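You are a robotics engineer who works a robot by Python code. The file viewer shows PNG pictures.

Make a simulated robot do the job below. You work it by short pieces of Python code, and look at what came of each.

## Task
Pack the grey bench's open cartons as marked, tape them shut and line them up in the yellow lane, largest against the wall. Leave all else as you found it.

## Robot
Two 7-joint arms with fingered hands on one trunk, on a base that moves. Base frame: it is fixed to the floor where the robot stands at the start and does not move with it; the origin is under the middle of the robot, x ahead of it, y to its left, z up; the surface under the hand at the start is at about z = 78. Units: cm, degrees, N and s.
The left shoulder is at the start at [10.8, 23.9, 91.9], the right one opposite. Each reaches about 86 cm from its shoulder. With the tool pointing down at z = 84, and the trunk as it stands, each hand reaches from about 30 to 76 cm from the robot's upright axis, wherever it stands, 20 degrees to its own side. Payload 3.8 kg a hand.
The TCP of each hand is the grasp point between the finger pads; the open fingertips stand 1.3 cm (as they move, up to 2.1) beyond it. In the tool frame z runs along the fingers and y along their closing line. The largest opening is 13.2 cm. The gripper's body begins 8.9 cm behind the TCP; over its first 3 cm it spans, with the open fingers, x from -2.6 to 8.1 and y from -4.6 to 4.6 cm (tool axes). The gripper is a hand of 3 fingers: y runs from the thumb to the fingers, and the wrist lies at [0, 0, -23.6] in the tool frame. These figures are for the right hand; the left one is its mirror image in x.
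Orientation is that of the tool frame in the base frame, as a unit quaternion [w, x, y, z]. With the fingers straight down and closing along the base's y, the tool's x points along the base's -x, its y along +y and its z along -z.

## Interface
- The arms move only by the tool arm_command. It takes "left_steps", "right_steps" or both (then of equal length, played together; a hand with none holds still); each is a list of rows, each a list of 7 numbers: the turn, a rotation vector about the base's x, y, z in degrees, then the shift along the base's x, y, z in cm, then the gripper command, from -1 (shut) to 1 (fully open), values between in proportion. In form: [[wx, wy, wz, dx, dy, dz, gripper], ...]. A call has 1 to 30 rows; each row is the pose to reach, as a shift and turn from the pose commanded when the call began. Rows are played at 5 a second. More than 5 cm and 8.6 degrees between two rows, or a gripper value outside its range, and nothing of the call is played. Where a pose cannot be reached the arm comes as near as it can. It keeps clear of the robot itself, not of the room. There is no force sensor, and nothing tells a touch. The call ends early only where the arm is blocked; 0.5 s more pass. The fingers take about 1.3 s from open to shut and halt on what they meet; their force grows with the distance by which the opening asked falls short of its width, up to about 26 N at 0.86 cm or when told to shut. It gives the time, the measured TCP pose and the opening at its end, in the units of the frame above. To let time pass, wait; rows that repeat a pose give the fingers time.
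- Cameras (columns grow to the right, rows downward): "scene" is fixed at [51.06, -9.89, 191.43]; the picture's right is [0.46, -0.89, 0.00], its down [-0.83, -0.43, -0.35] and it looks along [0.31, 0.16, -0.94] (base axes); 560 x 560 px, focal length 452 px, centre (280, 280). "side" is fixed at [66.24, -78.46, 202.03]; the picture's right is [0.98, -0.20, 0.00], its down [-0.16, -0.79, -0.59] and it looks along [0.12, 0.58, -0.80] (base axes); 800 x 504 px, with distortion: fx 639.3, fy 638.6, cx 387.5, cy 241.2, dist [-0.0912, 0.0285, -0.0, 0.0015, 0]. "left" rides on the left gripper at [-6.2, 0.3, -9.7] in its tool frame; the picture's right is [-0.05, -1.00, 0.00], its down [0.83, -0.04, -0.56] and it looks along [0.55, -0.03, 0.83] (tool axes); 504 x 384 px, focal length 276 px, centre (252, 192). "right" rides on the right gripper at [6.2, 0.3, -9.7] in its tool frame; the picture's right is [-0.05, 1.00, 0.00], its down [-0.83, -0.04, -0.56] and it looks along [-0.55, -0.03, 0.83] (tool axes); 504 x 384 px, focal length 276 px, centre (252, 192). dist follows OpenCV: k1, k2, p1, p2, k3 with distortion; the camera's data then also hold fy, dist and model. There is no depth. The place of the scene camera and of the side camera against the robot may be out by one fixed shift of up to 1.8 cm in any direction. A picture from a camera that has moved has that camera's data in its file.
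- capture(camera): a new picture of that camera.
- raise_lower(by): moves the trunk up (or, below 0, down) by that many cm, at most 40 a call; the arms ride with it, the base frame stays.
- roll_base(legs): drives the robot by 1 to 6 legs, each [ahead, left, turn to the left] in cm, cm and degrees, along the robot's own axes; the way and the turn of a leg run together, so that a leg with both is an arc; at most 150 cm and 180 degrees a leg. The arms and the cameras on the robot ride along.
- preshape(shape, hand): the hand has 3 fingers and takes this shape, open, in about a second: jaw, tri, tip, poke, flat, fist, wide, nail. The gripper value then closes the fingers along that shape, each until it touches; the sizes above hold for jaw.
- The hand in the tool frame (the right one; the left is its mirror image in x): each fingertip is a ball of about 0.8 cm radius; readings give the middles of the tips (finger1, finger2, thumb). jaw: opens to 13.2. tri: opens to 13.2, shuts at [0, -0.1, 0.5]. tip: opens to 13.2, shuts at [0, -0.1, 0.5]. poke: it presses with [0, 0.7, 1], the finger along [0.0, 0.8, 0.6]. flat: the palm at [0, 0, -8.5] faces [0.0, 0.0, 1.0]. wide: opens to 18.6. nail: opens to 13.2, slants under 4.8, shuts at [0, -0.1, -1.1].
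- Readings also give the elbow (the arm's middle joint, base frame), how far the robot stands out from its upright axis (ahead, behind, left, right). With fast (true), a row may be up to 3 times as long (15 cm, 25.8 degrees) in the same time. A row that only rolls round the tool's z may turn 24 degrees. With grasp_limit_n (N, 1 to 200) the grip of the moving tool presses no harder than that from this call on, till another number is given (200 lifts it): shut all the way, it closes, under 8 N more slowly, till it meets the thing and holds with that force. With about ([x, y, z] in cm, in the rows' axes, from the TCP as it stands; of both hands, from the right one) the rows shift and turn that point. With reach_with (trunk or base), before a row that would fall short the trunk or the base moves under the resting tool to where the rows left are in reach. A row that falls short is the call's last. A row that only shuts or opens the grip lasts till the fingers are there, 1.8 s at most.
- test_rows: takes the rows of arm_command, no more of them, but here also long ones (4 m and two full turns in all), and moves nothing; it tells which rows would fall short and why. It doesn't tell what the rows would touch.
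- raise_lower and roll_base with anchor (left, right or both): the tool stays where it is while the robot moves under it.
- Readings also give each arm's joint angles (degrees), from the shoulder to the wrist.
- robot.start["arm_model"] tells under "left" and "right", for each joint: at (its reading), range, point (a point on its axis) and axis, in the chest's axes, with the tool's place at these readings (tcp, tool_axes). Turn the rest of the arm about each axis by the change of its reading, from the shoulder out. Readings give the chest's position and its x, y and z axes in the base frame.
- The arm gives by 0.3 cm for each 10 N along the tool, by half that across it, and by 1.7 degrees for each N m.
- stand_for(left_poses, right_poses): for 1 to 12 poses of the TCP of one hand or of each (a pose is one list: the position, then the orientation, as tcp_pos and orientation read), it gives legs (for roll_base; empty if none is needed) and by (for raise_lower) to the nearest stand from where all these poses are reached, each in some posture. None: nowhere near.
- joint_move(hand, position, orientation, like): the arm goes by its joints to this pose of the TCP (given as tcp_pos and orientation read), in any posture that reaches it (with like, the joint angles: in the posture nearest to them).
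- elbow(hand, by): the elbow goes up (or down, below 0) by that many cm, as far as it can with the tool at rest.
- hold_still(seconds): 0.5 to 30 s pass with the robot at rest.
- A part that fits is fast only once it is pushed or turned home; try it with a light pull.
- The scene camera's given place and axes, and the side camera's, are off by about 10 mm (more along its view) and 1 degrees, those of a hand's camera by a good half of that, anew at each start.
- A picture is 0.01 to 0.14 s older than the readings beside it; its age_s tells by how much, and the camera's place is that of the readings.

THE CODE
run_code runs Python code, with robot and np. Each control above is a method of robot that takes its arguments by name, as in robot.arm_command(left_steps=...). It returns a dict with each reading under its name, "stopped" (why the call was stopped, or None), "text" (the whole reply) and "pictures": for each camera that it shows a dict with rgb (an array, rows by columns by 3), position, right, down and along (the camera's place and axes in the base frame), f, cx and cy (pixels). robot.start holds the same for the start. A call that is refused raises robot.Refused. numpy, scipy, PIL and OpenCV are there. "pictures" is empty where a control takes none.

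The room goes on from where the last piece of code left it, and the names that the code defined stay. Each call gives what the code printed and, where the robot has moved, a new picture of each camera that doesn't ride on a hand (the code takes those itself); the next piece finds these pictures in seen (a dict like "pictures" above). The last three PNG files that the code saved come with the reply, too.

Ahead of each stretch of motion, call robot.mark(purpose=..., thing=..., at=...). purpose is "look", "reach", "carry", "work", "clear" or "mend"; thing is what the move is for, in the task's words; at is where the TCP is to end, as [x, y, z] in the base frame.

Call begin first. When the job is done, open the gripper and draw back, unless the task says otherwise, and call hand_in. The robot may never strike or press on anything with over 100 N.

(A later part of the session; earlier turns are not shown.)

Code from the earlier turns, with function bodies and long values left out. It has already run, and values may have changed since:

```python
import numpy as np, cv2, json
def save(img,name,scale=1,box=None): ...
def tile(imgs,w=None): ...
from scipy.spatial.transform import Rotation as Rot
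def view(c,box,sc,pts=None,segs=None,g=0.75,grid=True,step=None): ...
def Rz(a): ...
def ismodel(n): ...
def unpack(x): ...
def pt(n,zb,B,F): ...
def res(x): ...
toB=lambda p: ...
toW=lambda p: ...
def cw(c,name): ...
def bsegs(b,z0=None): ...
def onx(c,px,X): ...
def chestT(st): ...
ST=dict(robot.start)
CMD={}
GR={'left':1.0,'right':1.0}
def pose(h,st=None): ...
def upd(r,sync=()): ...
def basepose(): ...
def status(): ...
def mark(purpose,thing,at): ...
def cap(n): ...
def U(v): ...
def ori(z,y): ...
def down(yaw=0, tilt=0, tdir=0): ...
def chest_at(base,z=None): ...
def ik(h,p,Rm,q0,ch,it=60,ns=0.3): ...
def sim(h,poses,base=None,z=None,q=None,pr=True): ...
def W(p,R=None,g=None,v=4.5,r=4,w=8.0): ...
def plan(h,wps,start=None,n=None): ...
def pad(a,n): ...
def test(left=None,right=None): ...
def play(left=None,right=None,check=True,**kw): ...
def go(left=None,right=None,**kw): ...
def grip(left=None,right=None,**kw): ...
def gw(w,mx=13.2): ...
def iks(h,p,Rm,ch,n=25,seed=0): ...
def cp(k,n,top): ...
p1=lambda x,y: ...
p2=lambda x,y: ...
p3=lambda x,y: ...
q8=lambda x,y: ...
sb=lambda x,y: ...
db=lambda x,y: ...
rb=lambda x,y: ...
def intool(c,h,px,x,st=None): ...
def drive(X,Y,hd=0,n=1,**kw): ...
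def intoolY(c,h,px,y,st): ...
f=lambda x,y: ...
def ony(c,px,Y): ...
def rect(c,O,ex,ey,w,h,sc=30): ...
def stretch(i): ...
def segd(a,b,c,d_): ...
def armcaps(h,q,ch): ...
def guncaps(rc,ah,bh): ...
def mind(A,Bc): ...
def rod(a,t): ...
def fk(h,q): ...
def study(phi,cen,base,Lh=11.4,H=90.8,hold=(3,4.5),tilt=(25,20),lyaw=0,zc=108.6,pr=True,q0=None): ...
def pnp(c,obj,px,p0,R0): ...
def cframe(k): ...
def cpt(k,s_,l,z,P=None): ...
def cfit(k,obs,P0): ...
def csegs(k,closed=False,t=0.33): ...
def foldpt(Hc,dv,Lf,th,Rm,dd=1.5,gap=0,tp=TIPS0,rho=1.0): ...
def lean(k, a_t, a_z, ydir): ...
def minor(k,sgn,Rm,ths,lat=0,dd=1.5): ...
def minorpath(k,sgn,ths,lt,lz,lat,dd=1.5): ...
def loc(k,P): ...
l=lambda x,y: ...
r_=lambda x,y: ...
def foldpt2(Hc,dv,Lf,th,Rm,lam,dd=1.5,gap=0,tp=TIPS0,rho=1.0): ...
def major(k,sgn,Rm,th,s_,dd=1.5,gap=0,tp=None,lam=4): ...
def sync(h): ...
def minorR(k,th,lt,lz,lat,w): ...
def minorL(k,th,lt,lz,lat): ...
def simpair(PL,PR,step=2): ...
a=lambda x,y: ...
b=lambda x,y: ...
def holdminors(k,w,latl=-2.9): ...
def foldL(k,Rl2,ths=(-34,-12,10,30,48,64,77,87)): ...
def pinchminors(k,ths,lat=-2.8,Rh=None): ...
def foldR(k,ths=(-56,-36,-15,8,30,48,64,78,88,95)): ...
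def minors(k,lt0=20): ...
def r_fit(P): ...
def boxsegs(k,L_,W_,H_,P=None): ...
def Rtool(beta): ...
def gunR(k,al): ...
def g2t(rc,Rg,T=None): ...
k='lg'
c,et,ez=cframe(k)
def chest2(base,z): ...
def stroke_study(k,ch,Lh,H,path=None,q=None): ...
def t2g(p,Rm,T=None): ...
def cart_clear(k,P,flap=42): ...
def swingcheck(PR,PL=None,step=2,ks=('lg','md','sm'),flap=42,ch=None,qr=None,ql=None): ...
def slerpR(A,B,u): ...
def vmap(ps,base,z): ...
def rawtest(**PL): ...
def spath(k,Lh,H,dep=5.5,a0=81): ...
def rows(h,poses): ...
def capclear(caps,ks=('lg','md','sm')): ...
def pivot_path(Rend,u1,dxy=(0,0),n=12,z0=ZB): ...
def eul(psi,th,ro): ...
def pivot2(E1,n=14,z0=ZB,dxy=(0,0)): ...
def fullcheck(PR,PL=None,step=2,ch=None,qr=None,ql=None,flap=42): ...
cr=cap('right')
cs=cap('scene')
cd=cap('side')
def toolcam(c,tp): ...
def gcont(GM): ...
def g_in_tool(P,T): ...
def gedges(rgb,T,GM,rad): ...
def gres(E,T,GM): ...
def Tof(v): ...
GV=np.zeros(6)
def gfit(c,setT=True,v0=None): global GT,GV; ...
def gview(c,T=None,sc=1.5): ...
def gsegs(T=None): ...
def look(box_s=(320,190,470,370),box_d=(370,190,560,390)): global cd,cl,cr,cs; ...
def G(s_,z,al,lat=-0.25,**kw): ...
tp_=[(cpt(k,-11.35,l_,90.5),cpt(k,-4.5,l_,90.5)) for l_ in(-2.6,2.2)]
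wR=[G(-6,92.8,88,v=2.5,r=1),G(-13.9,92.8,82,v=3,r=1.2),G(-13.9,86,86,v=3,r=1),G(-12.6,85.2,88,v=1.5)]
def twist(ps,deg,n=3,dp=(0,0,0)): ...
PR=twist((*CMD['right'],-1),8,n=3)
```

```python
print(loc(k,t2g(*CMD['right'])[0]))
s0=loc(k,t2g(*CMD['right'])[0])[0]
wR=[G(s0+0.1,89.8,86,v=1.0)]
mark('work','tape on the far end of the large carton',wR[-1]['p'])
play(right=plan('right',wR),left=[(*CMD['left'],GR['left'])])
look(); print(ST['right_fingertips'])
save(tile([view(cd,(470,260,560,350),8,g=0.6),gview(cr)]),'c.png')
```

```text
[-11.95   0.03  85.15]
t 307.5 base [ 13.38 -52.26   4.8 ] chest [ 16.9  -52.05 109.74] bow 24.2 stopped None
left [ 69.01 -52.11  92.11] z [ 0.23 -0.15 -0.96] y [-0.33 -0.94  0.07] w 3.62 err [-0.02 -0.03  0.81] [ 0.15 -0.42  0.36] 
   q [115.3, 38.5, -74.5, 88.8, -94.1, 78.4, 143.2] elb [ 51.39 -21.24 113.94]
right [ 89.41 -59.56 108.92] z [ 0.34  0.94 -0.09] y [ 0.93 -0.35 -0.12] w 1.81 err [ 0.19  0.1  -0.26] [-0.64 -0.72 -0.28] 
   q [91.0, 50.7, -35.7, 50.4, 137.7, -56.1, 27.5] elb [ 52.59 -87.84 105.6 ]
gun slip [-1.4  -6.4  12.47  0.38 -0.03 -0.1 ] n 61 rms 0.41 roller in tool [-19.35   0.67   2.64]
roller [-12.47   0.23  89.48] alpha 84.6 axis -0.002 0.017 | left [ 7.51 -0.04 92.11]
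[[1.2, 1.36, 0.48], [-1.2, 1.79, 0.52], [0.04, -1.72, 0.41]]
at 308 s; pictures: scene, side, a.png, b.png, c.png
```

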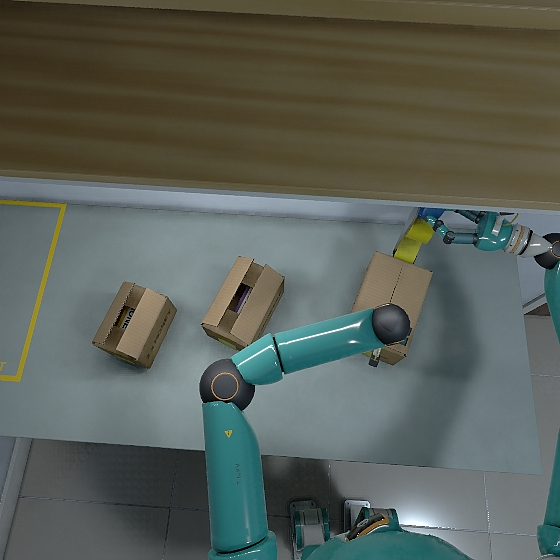

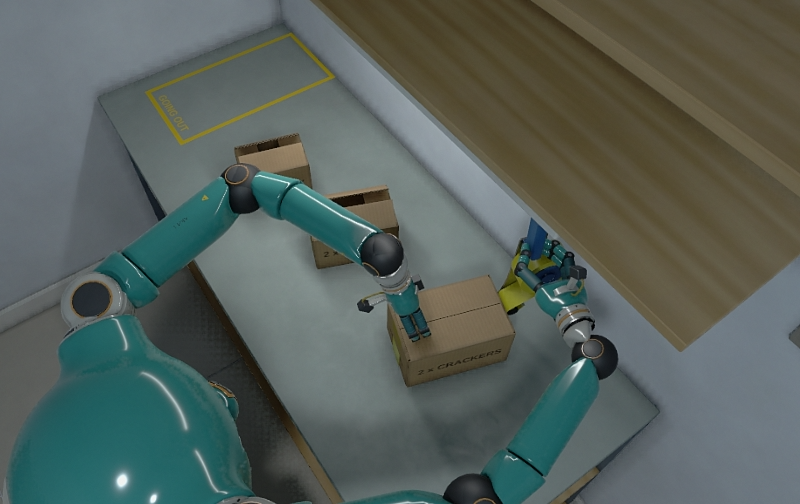

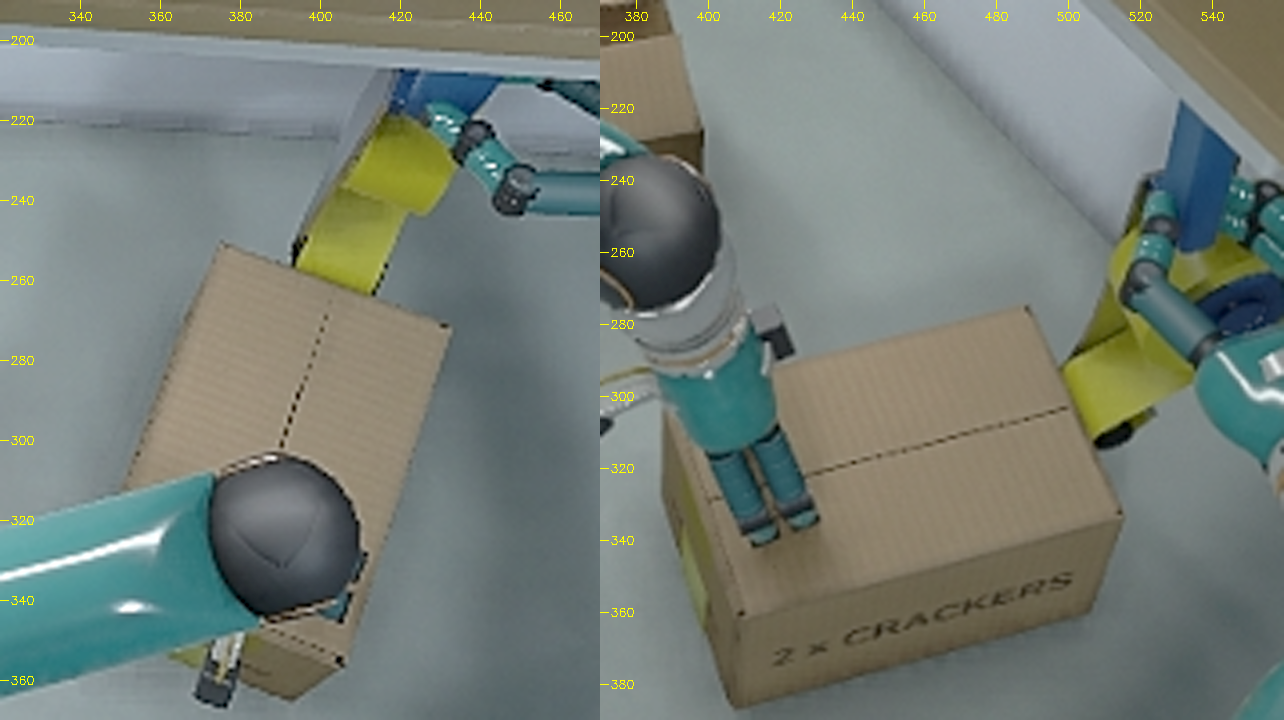

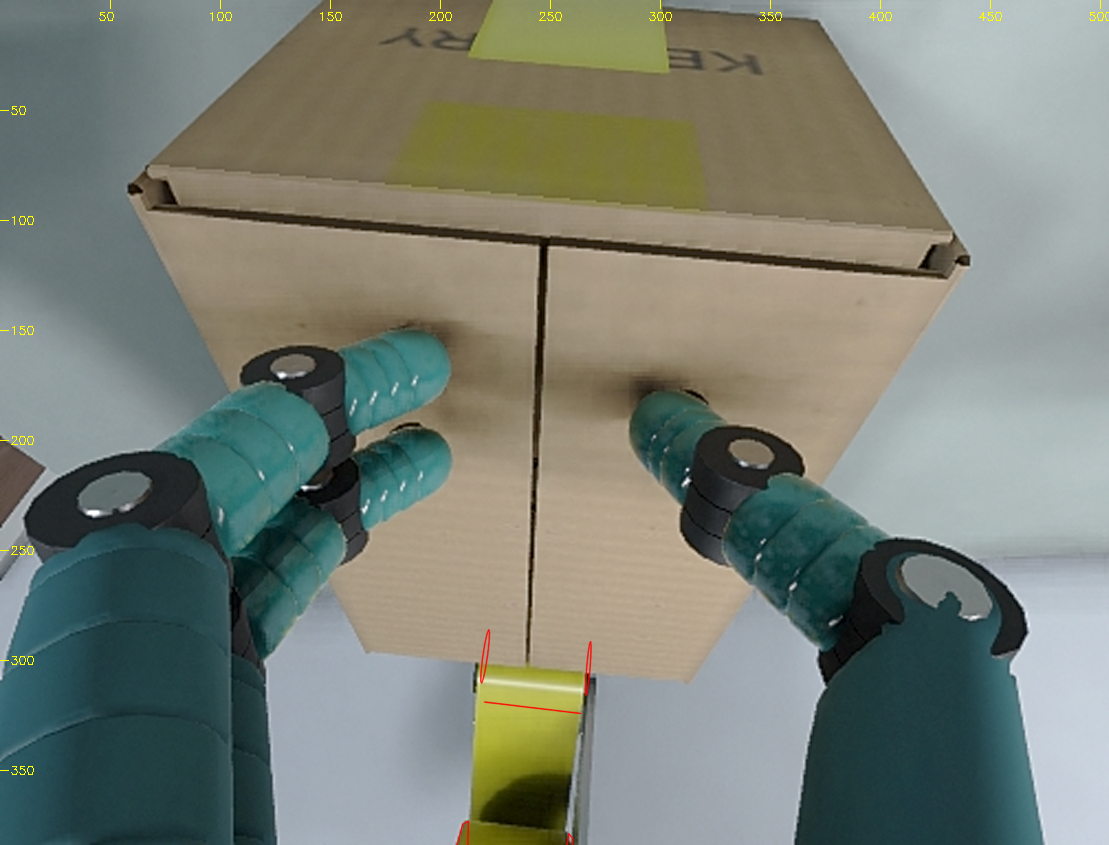

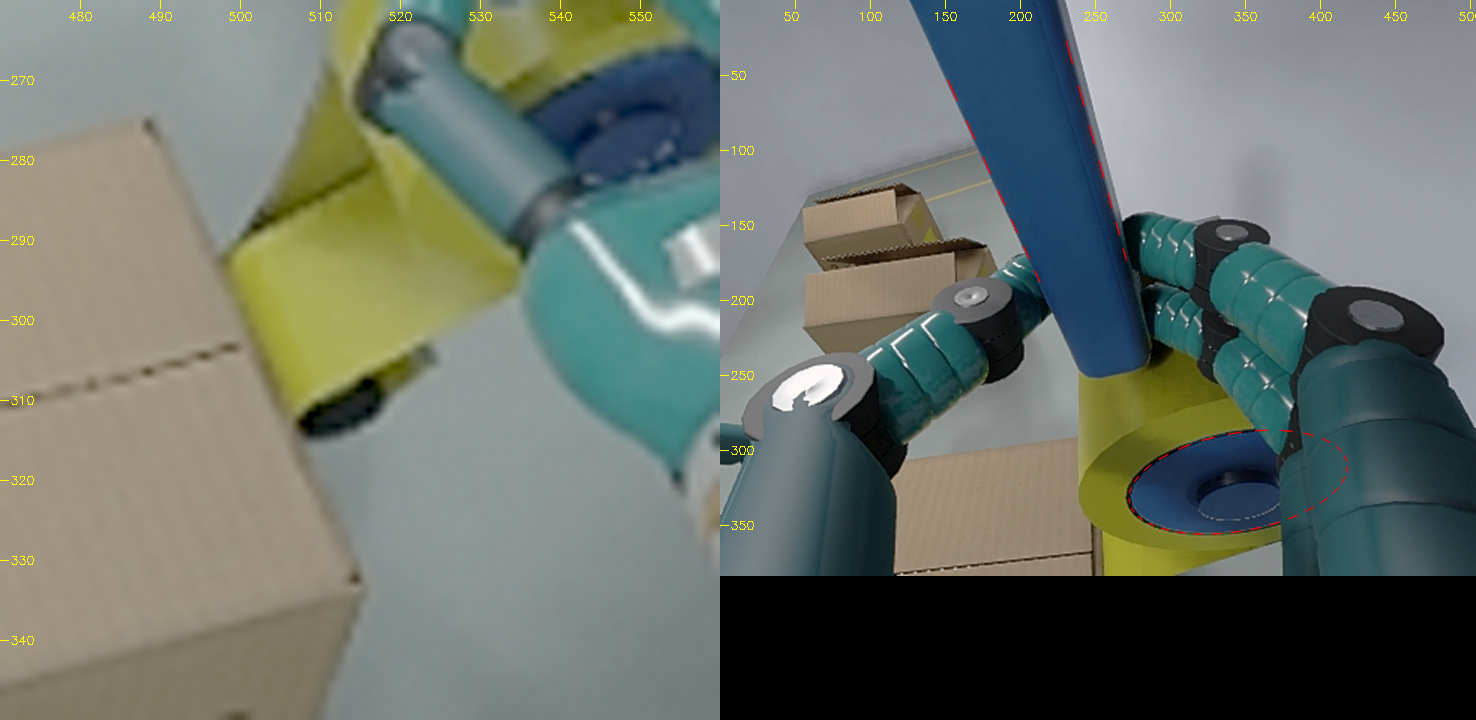

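```python
def Gs(s_,z,al,slip,lat=-0.2,**kw):
    v=GV.copy(); v[2]=slip
    return W(*g2t(cpt(k,s_,lat,z),gunR(k,al),Tof(v)),-1,**kw)
wR=[Gs(-11.6,90.8,83,12.5,0,v=0.7,r=0.3,w=3),Gs(-10.8,91.25,82,9,0,v=0.7,r=0.3,w=3),Gs(-9.8,91.0,82,6,v=0.7,r=0.3,w=3),Gs(-8,90.85,84,4,v=1.0,r=0.5,w=3),Gs(-3,90.85,88,4,v=1.0)]
mark('work','tape along the seam of the large carton',wR[-1]['p'])
play(right=plan('right',wR),left=[(*CMD['left'],GR['left'])])
look(); print(ST['right_fingertips'])
save(tile([view(cd,(450,260,540,350),8,g=0.6),gview(cr)]),'c.png')
```

```text
t 310.4 base [ 13.38 -52.26   4.8 ] chest [ 16.89 -52.09 109.69] bow 24.1 stopped None
left [ 68.97 -52.25  92.16] z [ 0.23 -0.15 -0.96] y [-0.33 -0.94  0.07] w 3.83 err [-0.06 -0.17  0.86] [-0.04 -0.61  0.25] 
   q [115.3, 38.4, -74.6, 88.8, -94.3, 78.3, 143.3] elb [ 51.26 -21.36 114.14]
right [ 81.53 -57.09 110.29] z [ 0.33  0.94 -0.11] y [ 0.94 -0.34 -0.04] w 1.78 err [ 0.06 -0.06  0.12] [0.21 0.37 0.13] 
   q [81.9, 61.4, -35.3, 81.7, 133.0, -40.7, 38.6] elb [ 48.93 -94.25 104.53]
gun slip [-1.35 -3.98  1.16  0.4  -0.02 -0.17] n 70 rms 0.40 roller in tool [-19.21  -3.16   1.83]
roller [-1.96 -0.94 91.15] alpha 91.3 axis 0.000 -0.040 | left [ 7.51 -0.18 92.16]
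[[1.2, 1.47, 0.5], [-1.16, 1.65, 0.36], [0.04, -1.72, 0.41]]
at 310 s; pictures: scene, side, a.png, b.png, c.png
```

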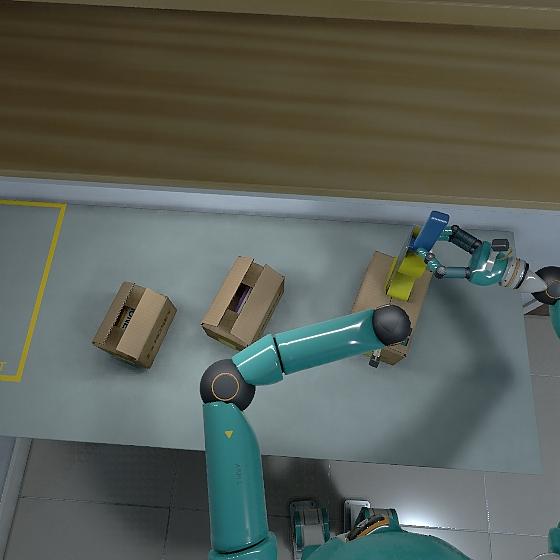

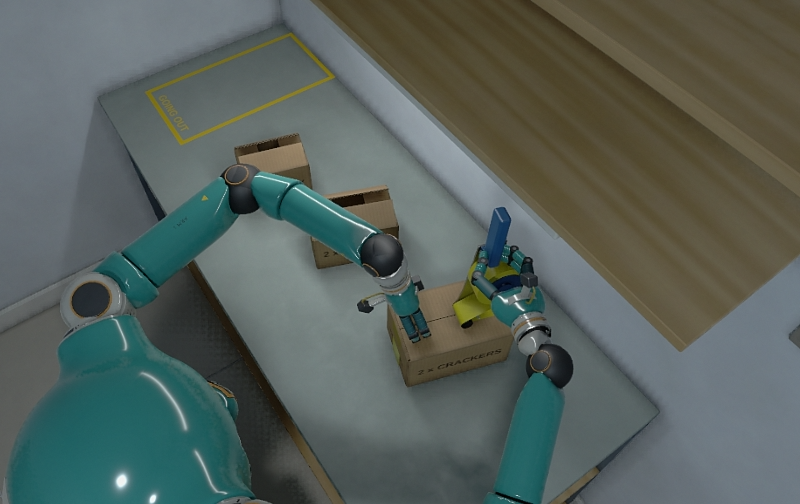

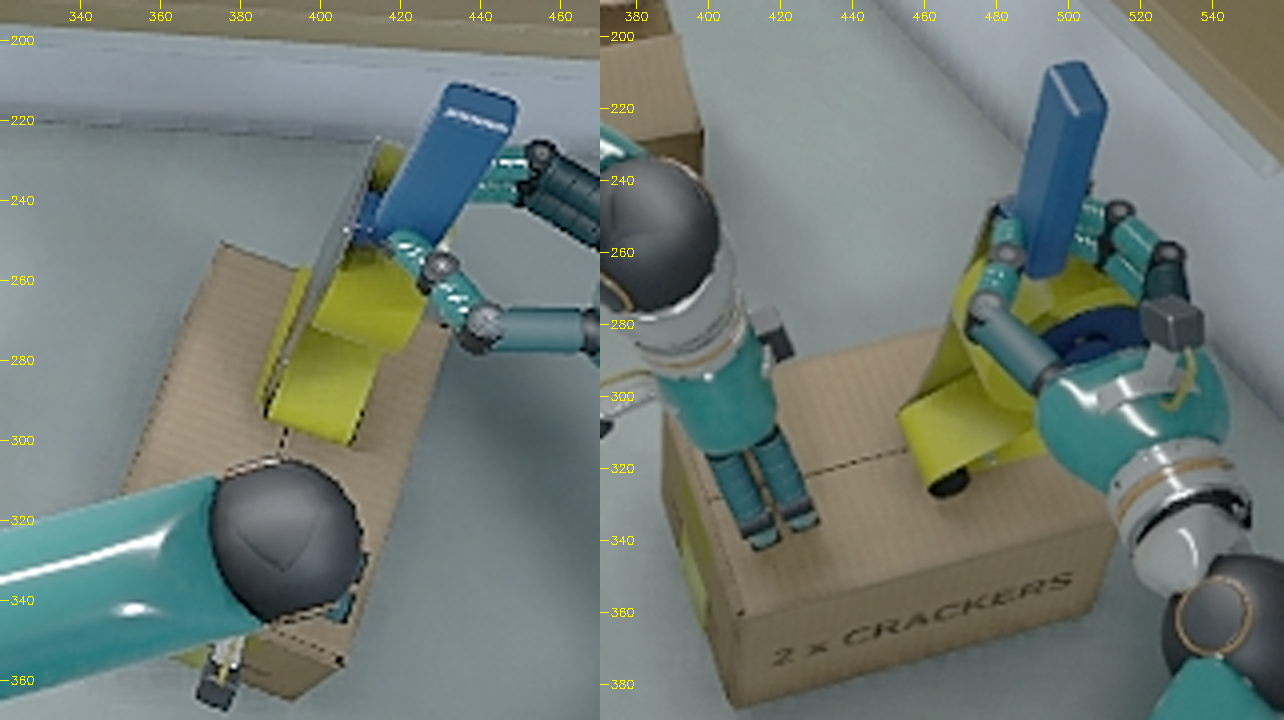

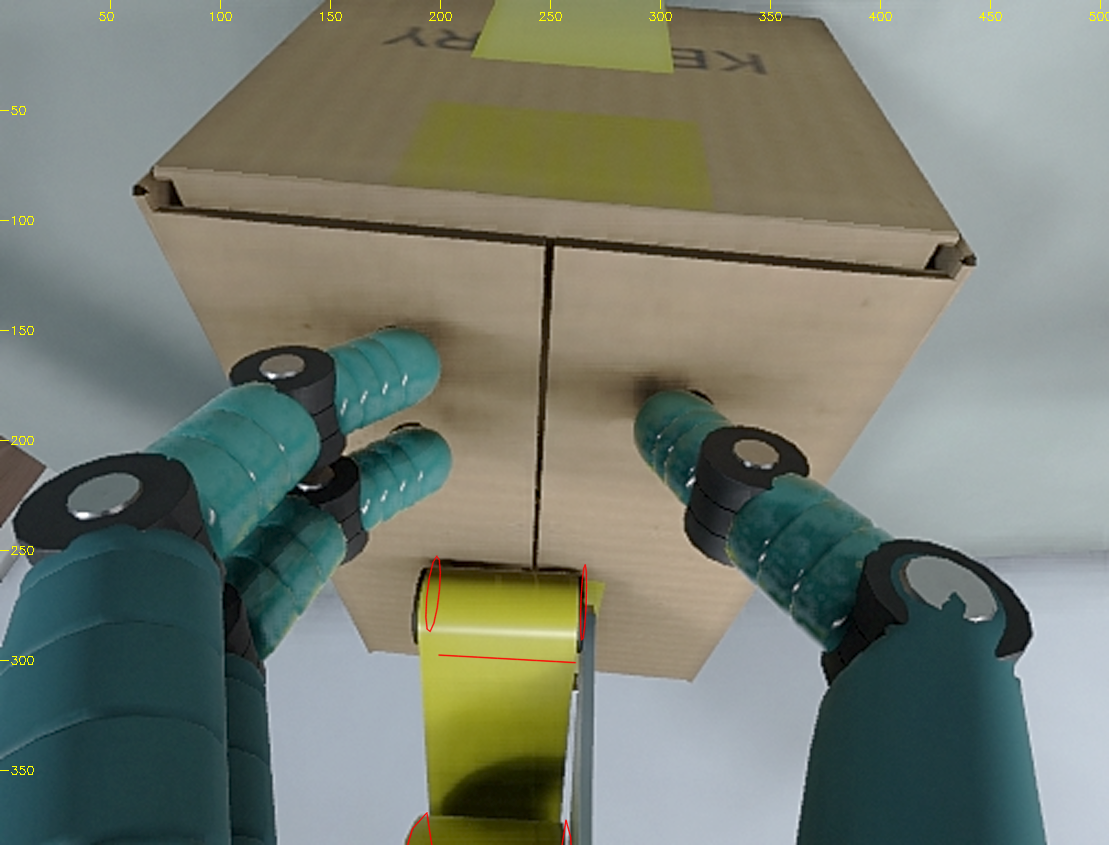

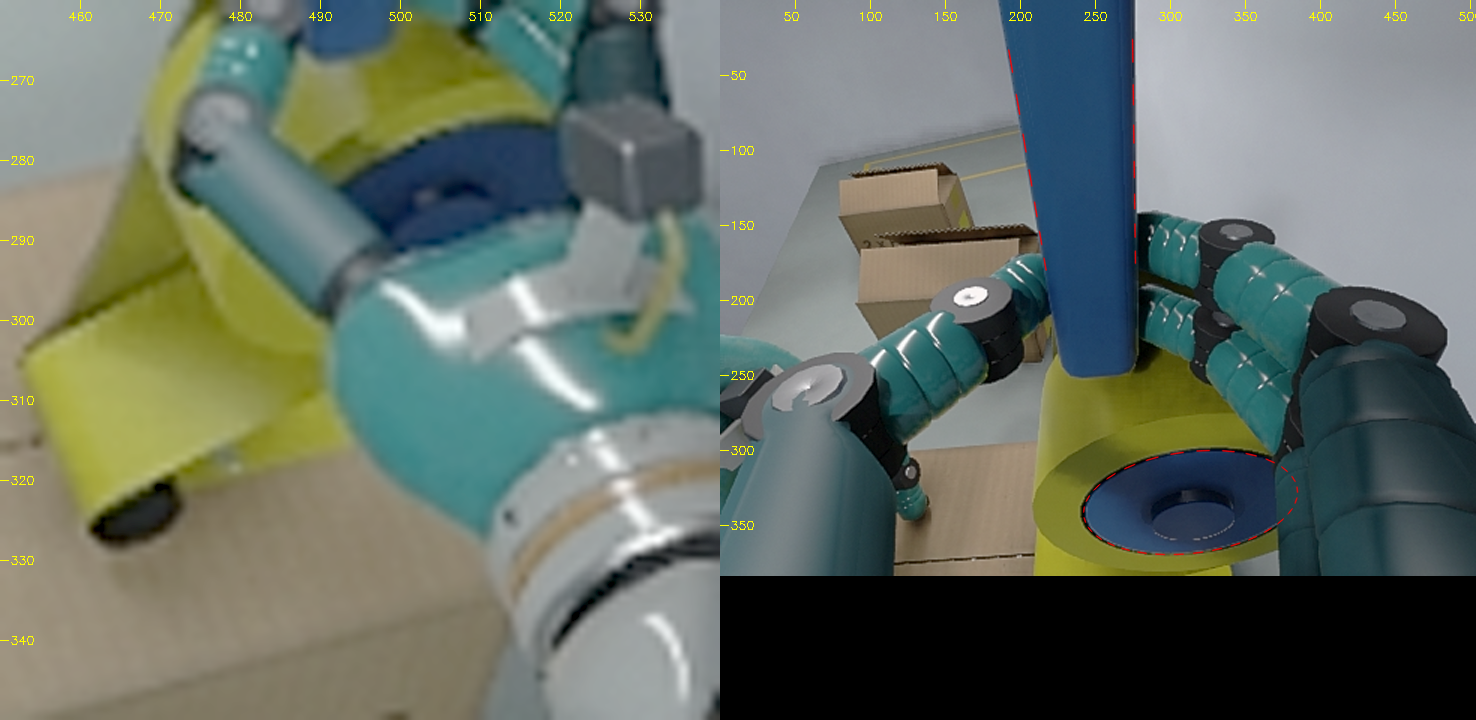

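```python
b0=basepose()
for al in (40,30,20):
    P_=[Gs(3,90.8,75,2),Gs(10,90.6,55,2),Gs(12,91,al+8,0),Gs(12.5,89,al,-12),Gs(12.5,84.5,al,-12)]
    P_=[(w['p'],w['R'],-1) for w in P_]
    print(al,np.round(P_[-1][0]))
    for bs,z in ((b0,None),(b0,116.3),((b0[0]-6,b0[1],b0[2]),110),((b0[0],b0[1],-8),110)):
        print('   ',np.round(bs),z,rawtest(right=P_ if z is None else vmap(P_,bs,z))[:150])
        q=sim('right',P_[:3],pr=False) if z is None else None
        ch=chestT(ST) if z is None else chest2(bs,z); q=np.array(ST['right_joint angles'])
        for p_ in P_: q,e,el=ik('right',p_[0],p_[1],q,ch)
        print('       ',np.round(q),np.round(el),'%.1f'%e)
```

```text
40 [ 52. -47. 100.]
    [ 13. -52.   5.] None right hand would fall short: row 2, 3, 4, 5 (row 2: the arm would meet the other arm; short by 11.1 cm and 16.0 degrees; another posture of the arm re
        [ 27. -10.  -0. 144.  55. -80.  -6.] [ 24. -69.  77.] 0.6
    [ 13. -52.   5.] 116.3 every row is in reach
        [ 30.  49. -40. 134.  31. -16.  45.] [ 32. -97.  95.] 0.0
    [  7. -52.   5.] 110 right hand would fall short: row 2, 3, 4, 5 (row 2: the arm would meet the other arm; short by 2.7 cm and 4.0 degrees; another posture of the arm reac
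        [ 50.  57. -36. 135.  33. -19.  58.] [ 34. -97.  93.] 0.0
    [ 13. -52.  -8.] 110 right hand would fall short: row 1, 2, 3, 4, 5 (row 1: the arm would meet the other arm; short by 6.6 cm and 7.0 degrees; another posture of the arm r
        [ 61.  47. -49. 136.  30. -23.  59.] [ 36. -97.  92.] 0.0
30 [ 50. -47.  97.]
    [ 13. -52.   5.] None right hand would fall short: row 2, 3, 4, 5 (row 2: the arm would meet the other arm; short by 11.1 cm and 16.0 degrees; the last pose is in reach wit
        [ 17. -23.  -0. 144.  54. -86. -31.] [ 18. -63.  79.] 1.0
    [ 13. -52.   5.] 116.3 every row is in reach
        [ 26.  46. -44. 134.  21. -14.  38.] [ 30. -96.  93.] 0.0
    [  7. -52.   5.] 110 right hand would fall short: row 2, 3, 4, 5 (row 2: the arm would meet the other arm; short by 2.7 cm and 4.0 degrees; another posture of the arm reac
        [ 46.  54. -38. 137.  22. -19.  52.] [ 33. -96.  91.] 0.0
    [ 13. -52.  -8.] 110 right hand would fall short: row 1, 2, 3, 4, 5 (row 1: the arm would meet the other arm; short by 6.6 cm and 7.0 degrees; another posture of the arm r
        [ 56.  45. -52. 137.  20. -22.  52.] [ 34. -96.  90.] 0.0
20 [ 48. -46.  94.]
    [ 13. -52.   5.] None right hand would fall short: row 2, 3, 4, 5 (row 2: the arm would meet the other arm; short by 11.1 cm and 16.0 degrees; the last pose is in reach wit
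        [  6. -23.  -6. 144.  55. -81. -48.] [ 13. -64.  80.] 0.2
    [ 13. -52.   5.] 116.3 every row is in reach
        [ 22.  44. -47. 132.  12. -10.  31.] [ 28. -96.  92.] 0.0
    [  7. -52.   5.] 110 right hand would fall short: row 2, 3, 4, 5 (row 2: the arm would meet the other arm; short by 2.7 cm and 4.0 degrees; another posture of the arm reac
        [ 42.  51. -42. 136.  13. -17.  44.] [ 31. -96.  89.] 0.0
    [ 13. -52.  -8.] 110 right hand would fall short: row 1, 2, 3, 4, 5 (row 1: the arm would meet the other arm; short by 6.6 cm and 7.0 degrees; another posture of the arm r
        [ 52.  44. -56. 137.  10. -20.  45.] [ 32. -96.  88.] 0.0
at 310 s; pictures: scene, side
```

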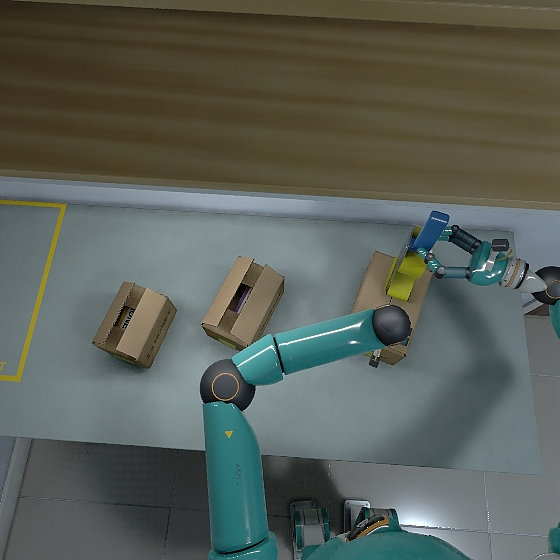

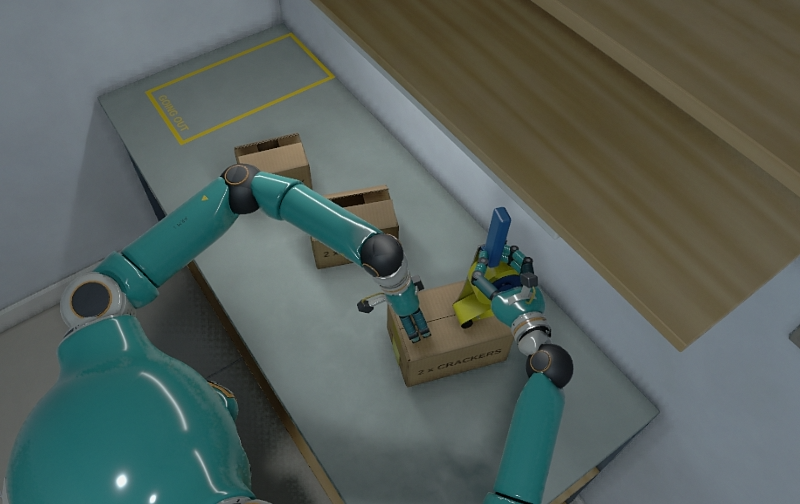

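```python
cmdR=CMD['right']
mark('clear','flaps of the large carton',CMD['left'][0]+[0,0,6.5])
r=robot.raise_lower(by=6.3,anchor='right'); upd(r,('left','right'))
look(); print(loc(k,t2g(*cmdR)[0]))
Rback=lean(k,0,28,-ez)
PL=plan('left',[W(cpt(k,6.5,11,97.5),lean(k,8,28,-ez),r=3),W(cpt(k,-3.5,10,96),Rback,v=1.6,r=2),W(cpt(k,-3.5,0.8,95),v=3,r=1.5),W(cpt(k,-3.5,0.3,92.6),v=1.5)])
wR=[Gs(3,90.8,80,2,v=1.3),Gs(7.5,90.65,64,3,v=1.3,w=5),Gs(10.3,90.5,52,4,v=1.0,w=5)]
PR=[(*CMD['right'],-1)]*3+plan('right',wR); print(len(PL),len(PR))
fullcheck(PR,PL,flap=0); print(test(left=PL,right=PR))
```

```text
t 312.1 base [ 13.38 -52.26   4.8 ] chest [ 13.85 -52.29 116.29] bow 13.4 stopped None
left [ 68.93 -52.06  97.41] z [ 0.22 -0.15 -0.96] y [-0.33 -0.94  0.07] w 3.74 err [0. 0. 0.] [0. 0. 0.] 
   q [100.5, 31.5, -69.4, 79.4, -97.6, 80.2, 136.0] elb [ 48.33 -22.79 118.28]
right [ 81.58 -57.04 110.02] z [ 0.33  0.94 -0.11] y [ 0.94 -0.34 -0.05] w 1.78 err [0. 0. 0.] [0. 0. 0.] 
   q [70.0, 50.6, -37.5, 69.8, 136.3, -44.0, 25.7] elb [ 46.69 -91.17 108.24]
gun slip [-1.75 -3.94 -1.75  0.33 -0.03 -0.13] n 73 rms 0.32 roller in tool [-18.95  -4.12   1.73]
roller [-0.88 -1.   91.23] alpha 94.7 axis 0.005 -0.044 | left [ 7.6  -0.01 97.41]
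[-1.07 -0.97 91.3 ]
16 26
0 [ 82. -57. 110.] rol [ 77. -56.  91.] tilt 88 gun-cart 0.0 top 121 arm 16.1 knuck L 8.3 knuck roll T 27.8 fore e 0.0 0.0 [ 67  47 -29  70 127 -47  30]
2 [ 82. -57. 110.] rol [ 77. -56.  91.] tilt 88 gun-cart 0.0 top 121 arm 16.1 knuck L 9.2 knuck roll T 27.4 fore e 0.0 0.0 [ 66  44 -24  70 121 -50  33]
4 [ 80. -56. 110.] rol [ 76. -55.  91.] tilt 88 gun-cart 0.0 top 121 arm 16.2 knuck L 7.6 knuck roll T 27.3 fore e 0.0 0.0 [ 62  44 -21  77 116 -49  35]
6 [ 77. -56. 110.] rol [ 74. -54.  91.] tilt 89 gun-cart 0.0 top 121 arm 16.0 knuck L 4.4 knuck roll T 27.3 fore e 1.6 0.0 [ 58  43 -18  85 111 -46  37]
8 [ 75. -55. 110.] rol [ 73. -54.  91.] tilt 89 gun-cart 0.0 top 121 arm 15.8 knuck L 2.3 knuck roll T 27.3 fore e 5.1 0.0 [ 54  43 -17  92 107 -44  39]
10 [ 73. -54. 110.] rol [ 72. -53.  91.] tilt 90 gun-cart 0.0 top 121 arm 15.5 knuck L -0.6 knuck roll T 27.3 fore e 7.7 0.0 [ 51  44 -17  98 102 -41  41]
12 [ 70. -53. 110.] rol [ 71. -53.  91.] tilt 90 gun-cart 0.0 top 121 arm 15.2 knuck L -5.8 knuck roll T 26.8 fore e 6.7 0.0 [ 49  44 -17 104  98 -39  43]
14 [ 68. -53. 110.] rol [ 69. -52.  90.] tilt 90 gun-cart 0.0 top 121 arm 14.7 knuck L -5.6 palm roll T 26.0 fore e 6.7 0.0 [ 46  45 -18 110  93 -37  44]
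16 [ 66. -52. 110.] rol [ 68. -52.  90.] tilt 90 gun-cart 0.0 top 120 arm 14.3 upper L -4.9 palm roll T 24.9 fore e 6.6 0.0 [ 44  45 -19 115  88 -35  47]
18 [ 64. -51. 109.] rol [ 67. -52.  90.] tilt 90 gun-cart 0.0 top 120 arm 13.9 upper L -3.5 palm roll T 23.5 fore e 6.8 0.0 [ 43  46 -20 120  82 -33  49]
20 [ 62. -50. 109.] rol [ 67. -51.  90.] tilt 90 gun-cart 0.0 top 119 arm 13.3 upper L -2.6 cam roll T 22.0 fore e 6.6 0.0 [ 41  46 -21 124  76 -32  51]
22 [ 60. -50. 108.] rol [ 66. -51.  90.] tilt 90 gun-cart 0.0 top 118 arm 13.2 fore L -2.6 cam roll T 20.4 fore e 6.8 0.0 [ 39  45 -21 127  70 -32  52]
24 [ 58. -49. 108.] rol [ 65. -51.  90.] tilt 90 gun-cart 0.0 top 118 arm 12.3 fore L -2.0 cam roll T 18.8 fore e 6.7 0.0 [ 37  44 -22 130  65 -33  53]
25 [ 58. -49. 108.] rol [ 65. -51.  90.] tilt 90 gun-cart 0.0 top 118 arm 11.9 fore L -1.9 cam roll T 18.3 fore e 6.8 0.0 [ 36  43 -22 131  63 -33  53]
(False, 'left hand would fall short: row 7, 8, 9, 10, 11, 12, 13, 14, 15, 16, 17, 18, 19, 20, 21, 22, 23, 24, 25, 26 (row 7: the arm is stretched; short by 1.4 cm and 1.0 degrees; no clear posture reaches the last pose from here; it does with the base 10.0 cm ahead and 0.0 to the left and the trunk moved by -15.0; it does with the tool turned by [2.0, -26.0, 14.0] degrees about the base axes; with reach_with the robot looks for a place from which the rows are in reach)')
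at 312 s; pictures: scene, side, a.png, b.png, c.png
```

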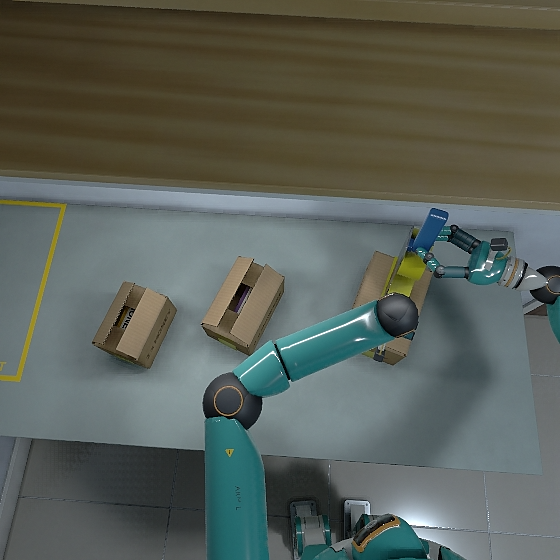

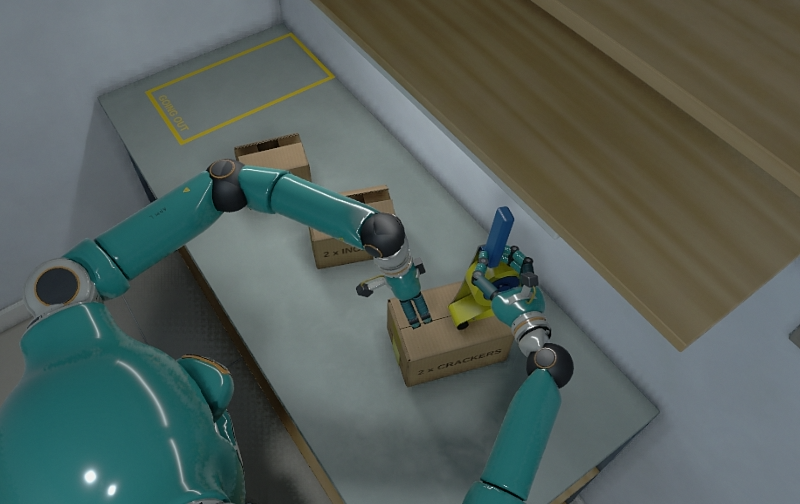

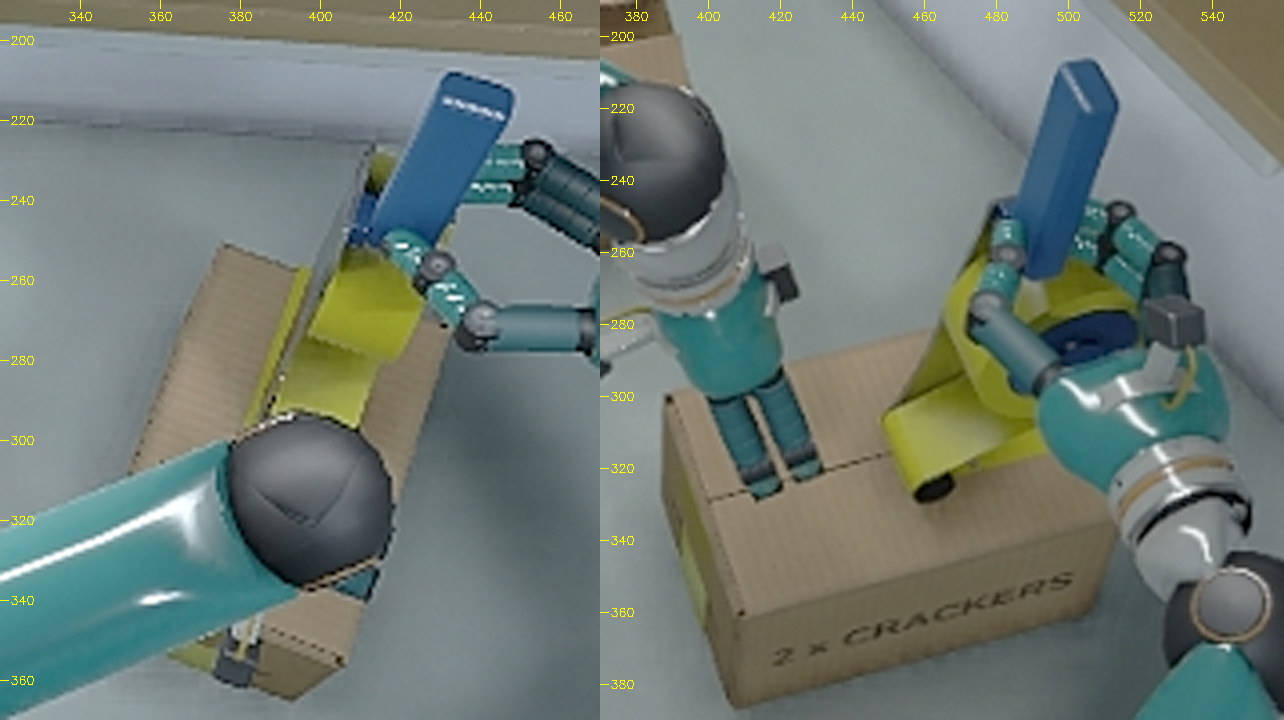

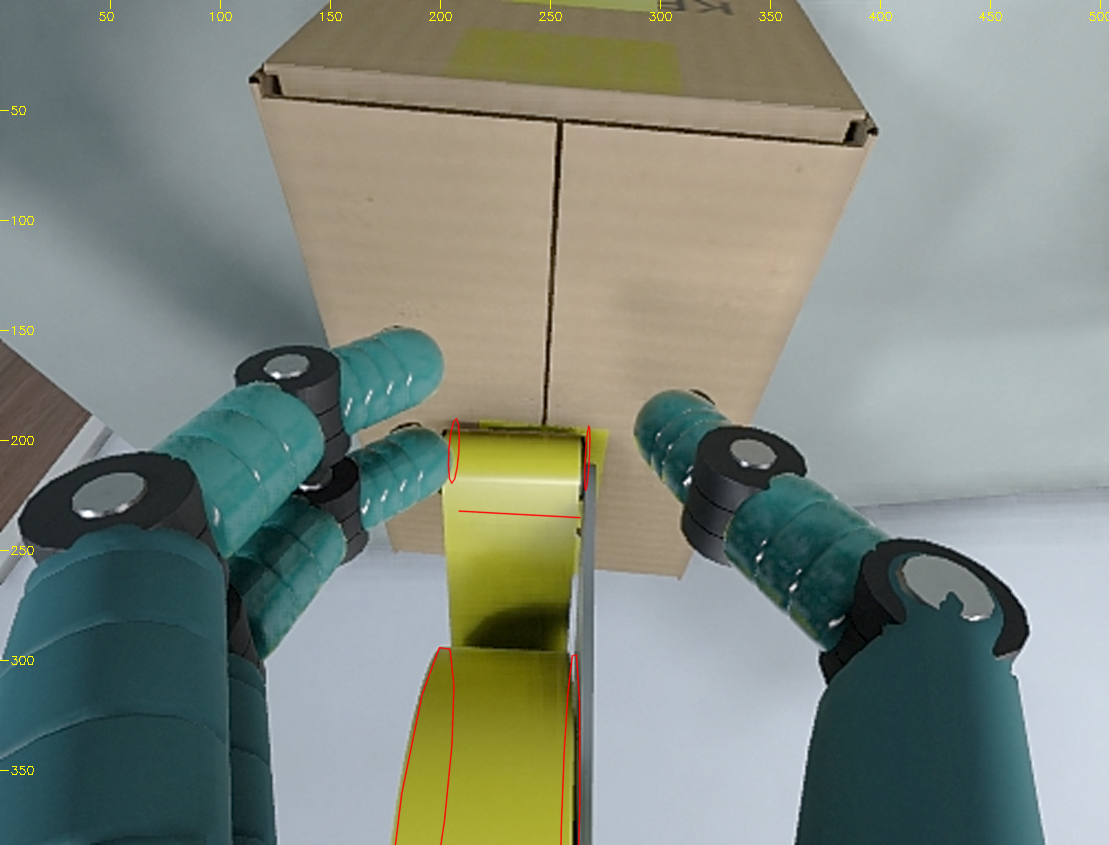

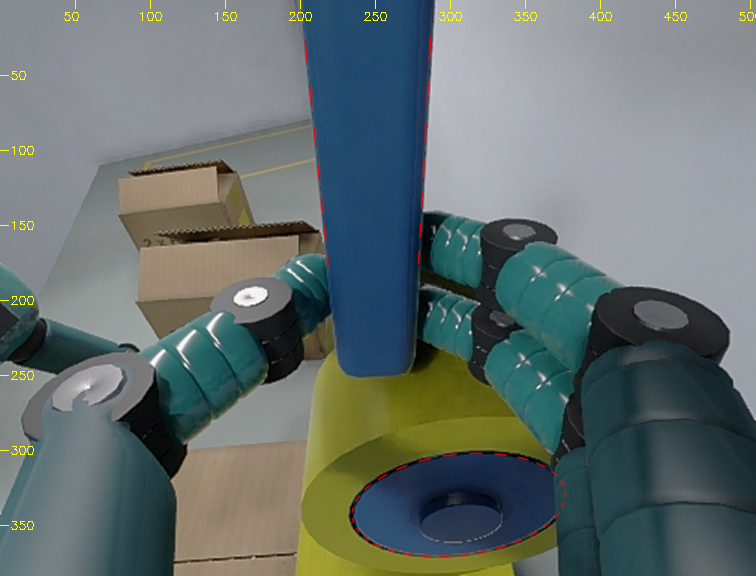

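```python
Rback=lean(k,20,32,-ez)
wR=[Gs(3,90.8,82,0,-0.3,v=1.3),Gs(7.5,90.65,66,2,0,v=1.3,w=5),Gs(10.4,90.5,52,4,0,v=1.0,w=5)]
PR=[(*CMD['right'],-1)]*2+plan('right',wR)
PL=plan('left',[W(cpt(k,6,10.5,97.5),lean(k,18,28,-ez),r=3),W(cpt(k,2,10.5,96),Rback,-1,v=1.6,r=2)],n=len(PR)-7)
PL+=plan('left',[W(cpt(k,2,4.6,94.3),v=2,r=1.5),W(cpt(k,2,4.2,91.85),v=1.0)],start=PL[-1])
print(len(PL),len(PR))
fullcheck(PR,PL,flap=0); print(test(left=PL,right=PR))
```

```text
25 25
0 [ 82. -57. 110.] rol [ 77. -56.  91.] tilt 88 gun-cart 0.0 top 121 arm 16.1 knuck L 8.4 knuck nose T 27.8 fore e 0.0 0.0 [ 67  47 -29  70 127 -47  30]
2 [ 81. -57. 110.] rol [ 76. -55.  91.] tilt 88 gun-cart 0.0 top 121 arm 16.2 knuck L 7.7 knuck roll T 27.5 fore e 0.0 0.0 [ 65  45 -24  73 121 -49  33]
4 [ 79. -56. 110.] rol [ 75. -55.  91.] tilt 88 gun-cart 0.0 top 121 arm 16.1 knuck L 6.0 knuck roll T 27.5 fore e 0.0 0.0 [ 60  45 -21  81 115 -46  35]
6 [ 76. -55. 110.] rol [ 74. -54.  91.] tilt 89 gun-cart 0.0 top 121 arm 15.9 knuck L 5.1 knuck roll T 27.5 fore e 0.0 0.0 [ 56  44 -19  89 110 -44  37]
8 [ 74. -55. 110.] rol [ 73. -54.  91.] tilt 90 gun-cart 0.0 top 121 arm 15.7 knuck L 4.2 knuck roll T 27.5 fore e 0.0 0.0 [ 53  45 -18  95 106 -41  39]
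10 [ 71. -54. 110.] rol [ 71. -53.  91.] tilt 90 gun-cart 0.0 top 121 arm 15.3 knuck L 3.3 knuck roll T 27.2 fore e 0.0 0.0 [ 50  45 -18 102 101 -39  41]
12 [ 69. -53. 110.] rol [ 70. -53.  90.] tilt 90 gun-cart 0.0 top 121 arm 14.9 knuck L 2.4 knuck roll T 26.6 fore e 0.0 0.0 [ 48  46 -19 108  96 -36  43]
14 [ 67. -52. 110.] rol [ 69. -52.  90.] tilt 90 gun-cart 0.0 top 120 arm 14.5 knuck L 2.0 knuck roll T 25.6 fore e 0.0 0.0 [ 46  46 -20 113  91 -34  45]
16 [ 65. -51. 109.] rol [ 68. -52.  90.] tilt 90 gun-cart 0.0 top 120 arm 14.4 knuck L 2.2 knuck roll T 24.3 fore e 0.0 0.0 [ 44  47 -21 117  85 -32  48]
18 [ 63. -51. 109.] rol [ 67. -51.  90.] tilt 90 gun-cart 0.0 top 119 arm 14.3 upper L 2.0 knuck roll T 22.8 fore e 0.0 0.0 [ 43  47 -22 122  79 -31  51]
20 [ 61. -50. 109.] rol [ 66. -51.  90.] tilt 90 gun-cart 0.0 top 119 arm 13.5 upper L 0.2 knuck roll T 21.2 fore e 0.0 0.0 [ 41  47 -23 125  72 -30  53]
22 [ 59. -49. 108.] rol [ 65. -51.  90.] tilt 90 gun-cart 0.0 top 118 arm 13.3 fore L 0.8 knuck roll T 19.6 fore e 0.0 0.0 [ 39  45 -23 129  66 -31  54]
24 [ 58. -49. 108.] rol [ 65. -51.  90.] tilt 90 gun-cart 0.0 top 118 arm 12.4 fore L 1.5 palm roll T 18.3 fore e 0.0 0.0 [ 37  44 -23 131  62 -32  54]
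(True, 'every row is in reach')
at 312 s; pictures: scene, side
```

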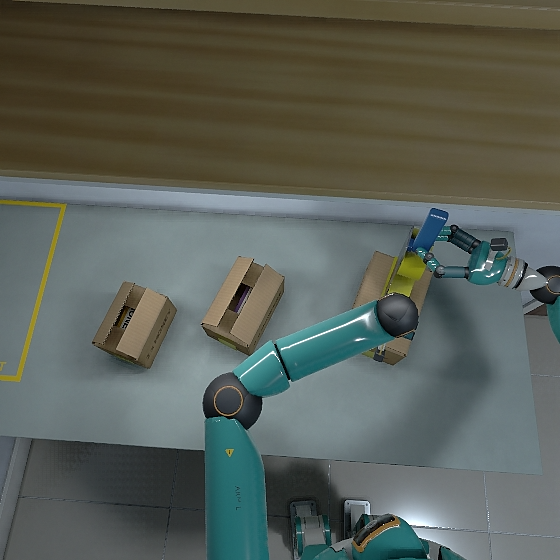

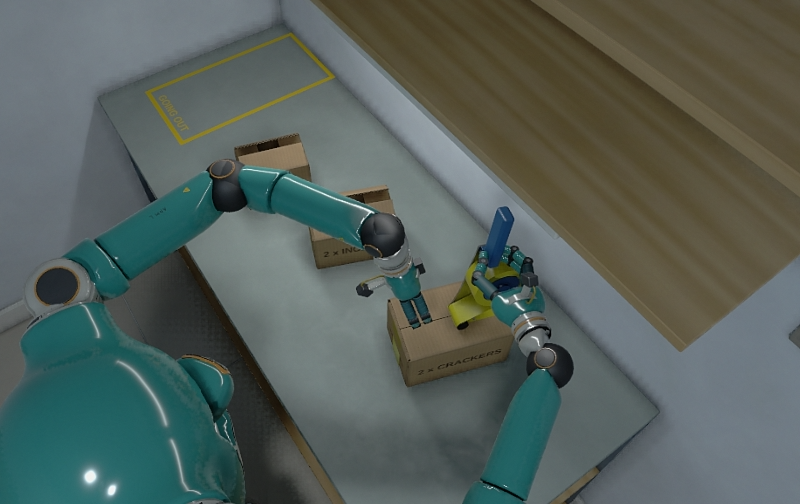

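```python
PL=plan('left',[W(cpt(k,6,10.5,97.5),lean(k,18,28,-ez),r=3),W(cpt(k,2,10.5,96),Rback,-1,v=1.6,r=2)],n=len(PR)-5)
PL+=plan('left',[W(cpt(k,2,5.0,94.3),v=2,r=1.5),W(cpt(k,2,4.6,91.85),v=1.0)],start=PL[-1])
mark('work','tape along the seam of the large carton',PR[-1][0])
play(left=PL,right=PR)
look(box_s=(310,240,470,420),box_d=(330,210,530,410)); print(ST['right_fingertips'])
```

```text
t 317.8 base [ 13.38 -52.26   4.8 ] chest [ 13.61 -52.25 116.47] bow 12.8 stopped None
left [ 75.79 -49.46  92.23] z [ 0.12 -0.58 -0.81] y [-0.44 -0.76  0.48] w 0.03 err [ 0.09 -0.    0.38] [-0.18 -0.12 -0.09] 
   q [85.7, 30.4, -57.7, 55.7, -80.9, 66.3, 96.4] elb [ 47.18 -20.85 110.89]
right [ 57.68 -49.   107.85] z [ 0.38  0.92 -0.03] y [ 0.77 -0.3   0.57] w 1.86 err [ 0.12 -0.11  0.09] [-0.07 -0.86 -0.3 ] 
   q [83.0, 73.1, -84.6, 132.3, 125.8, 22.0, 10.1] elb [ 42.48 -98.48 118.09]
gun slip [-1.87 -3.54  7.5   0.26 -0.04 -0.05] n 64 rms 0.37 roller in tool [-19.31  -1.01   1.57]
roller [ 9.   -0.3  91.38] alpha 47.7 axis -0.007 -0.005 | left [ 1.92  4.62 92.23]
[[1.2, 1.4, 0.44], [-1.19, 1.7, 0.48], [0.04, -1.72, 0.41]]
at 318 s; pictures: scene, side, a.png, b.png, c.png
```

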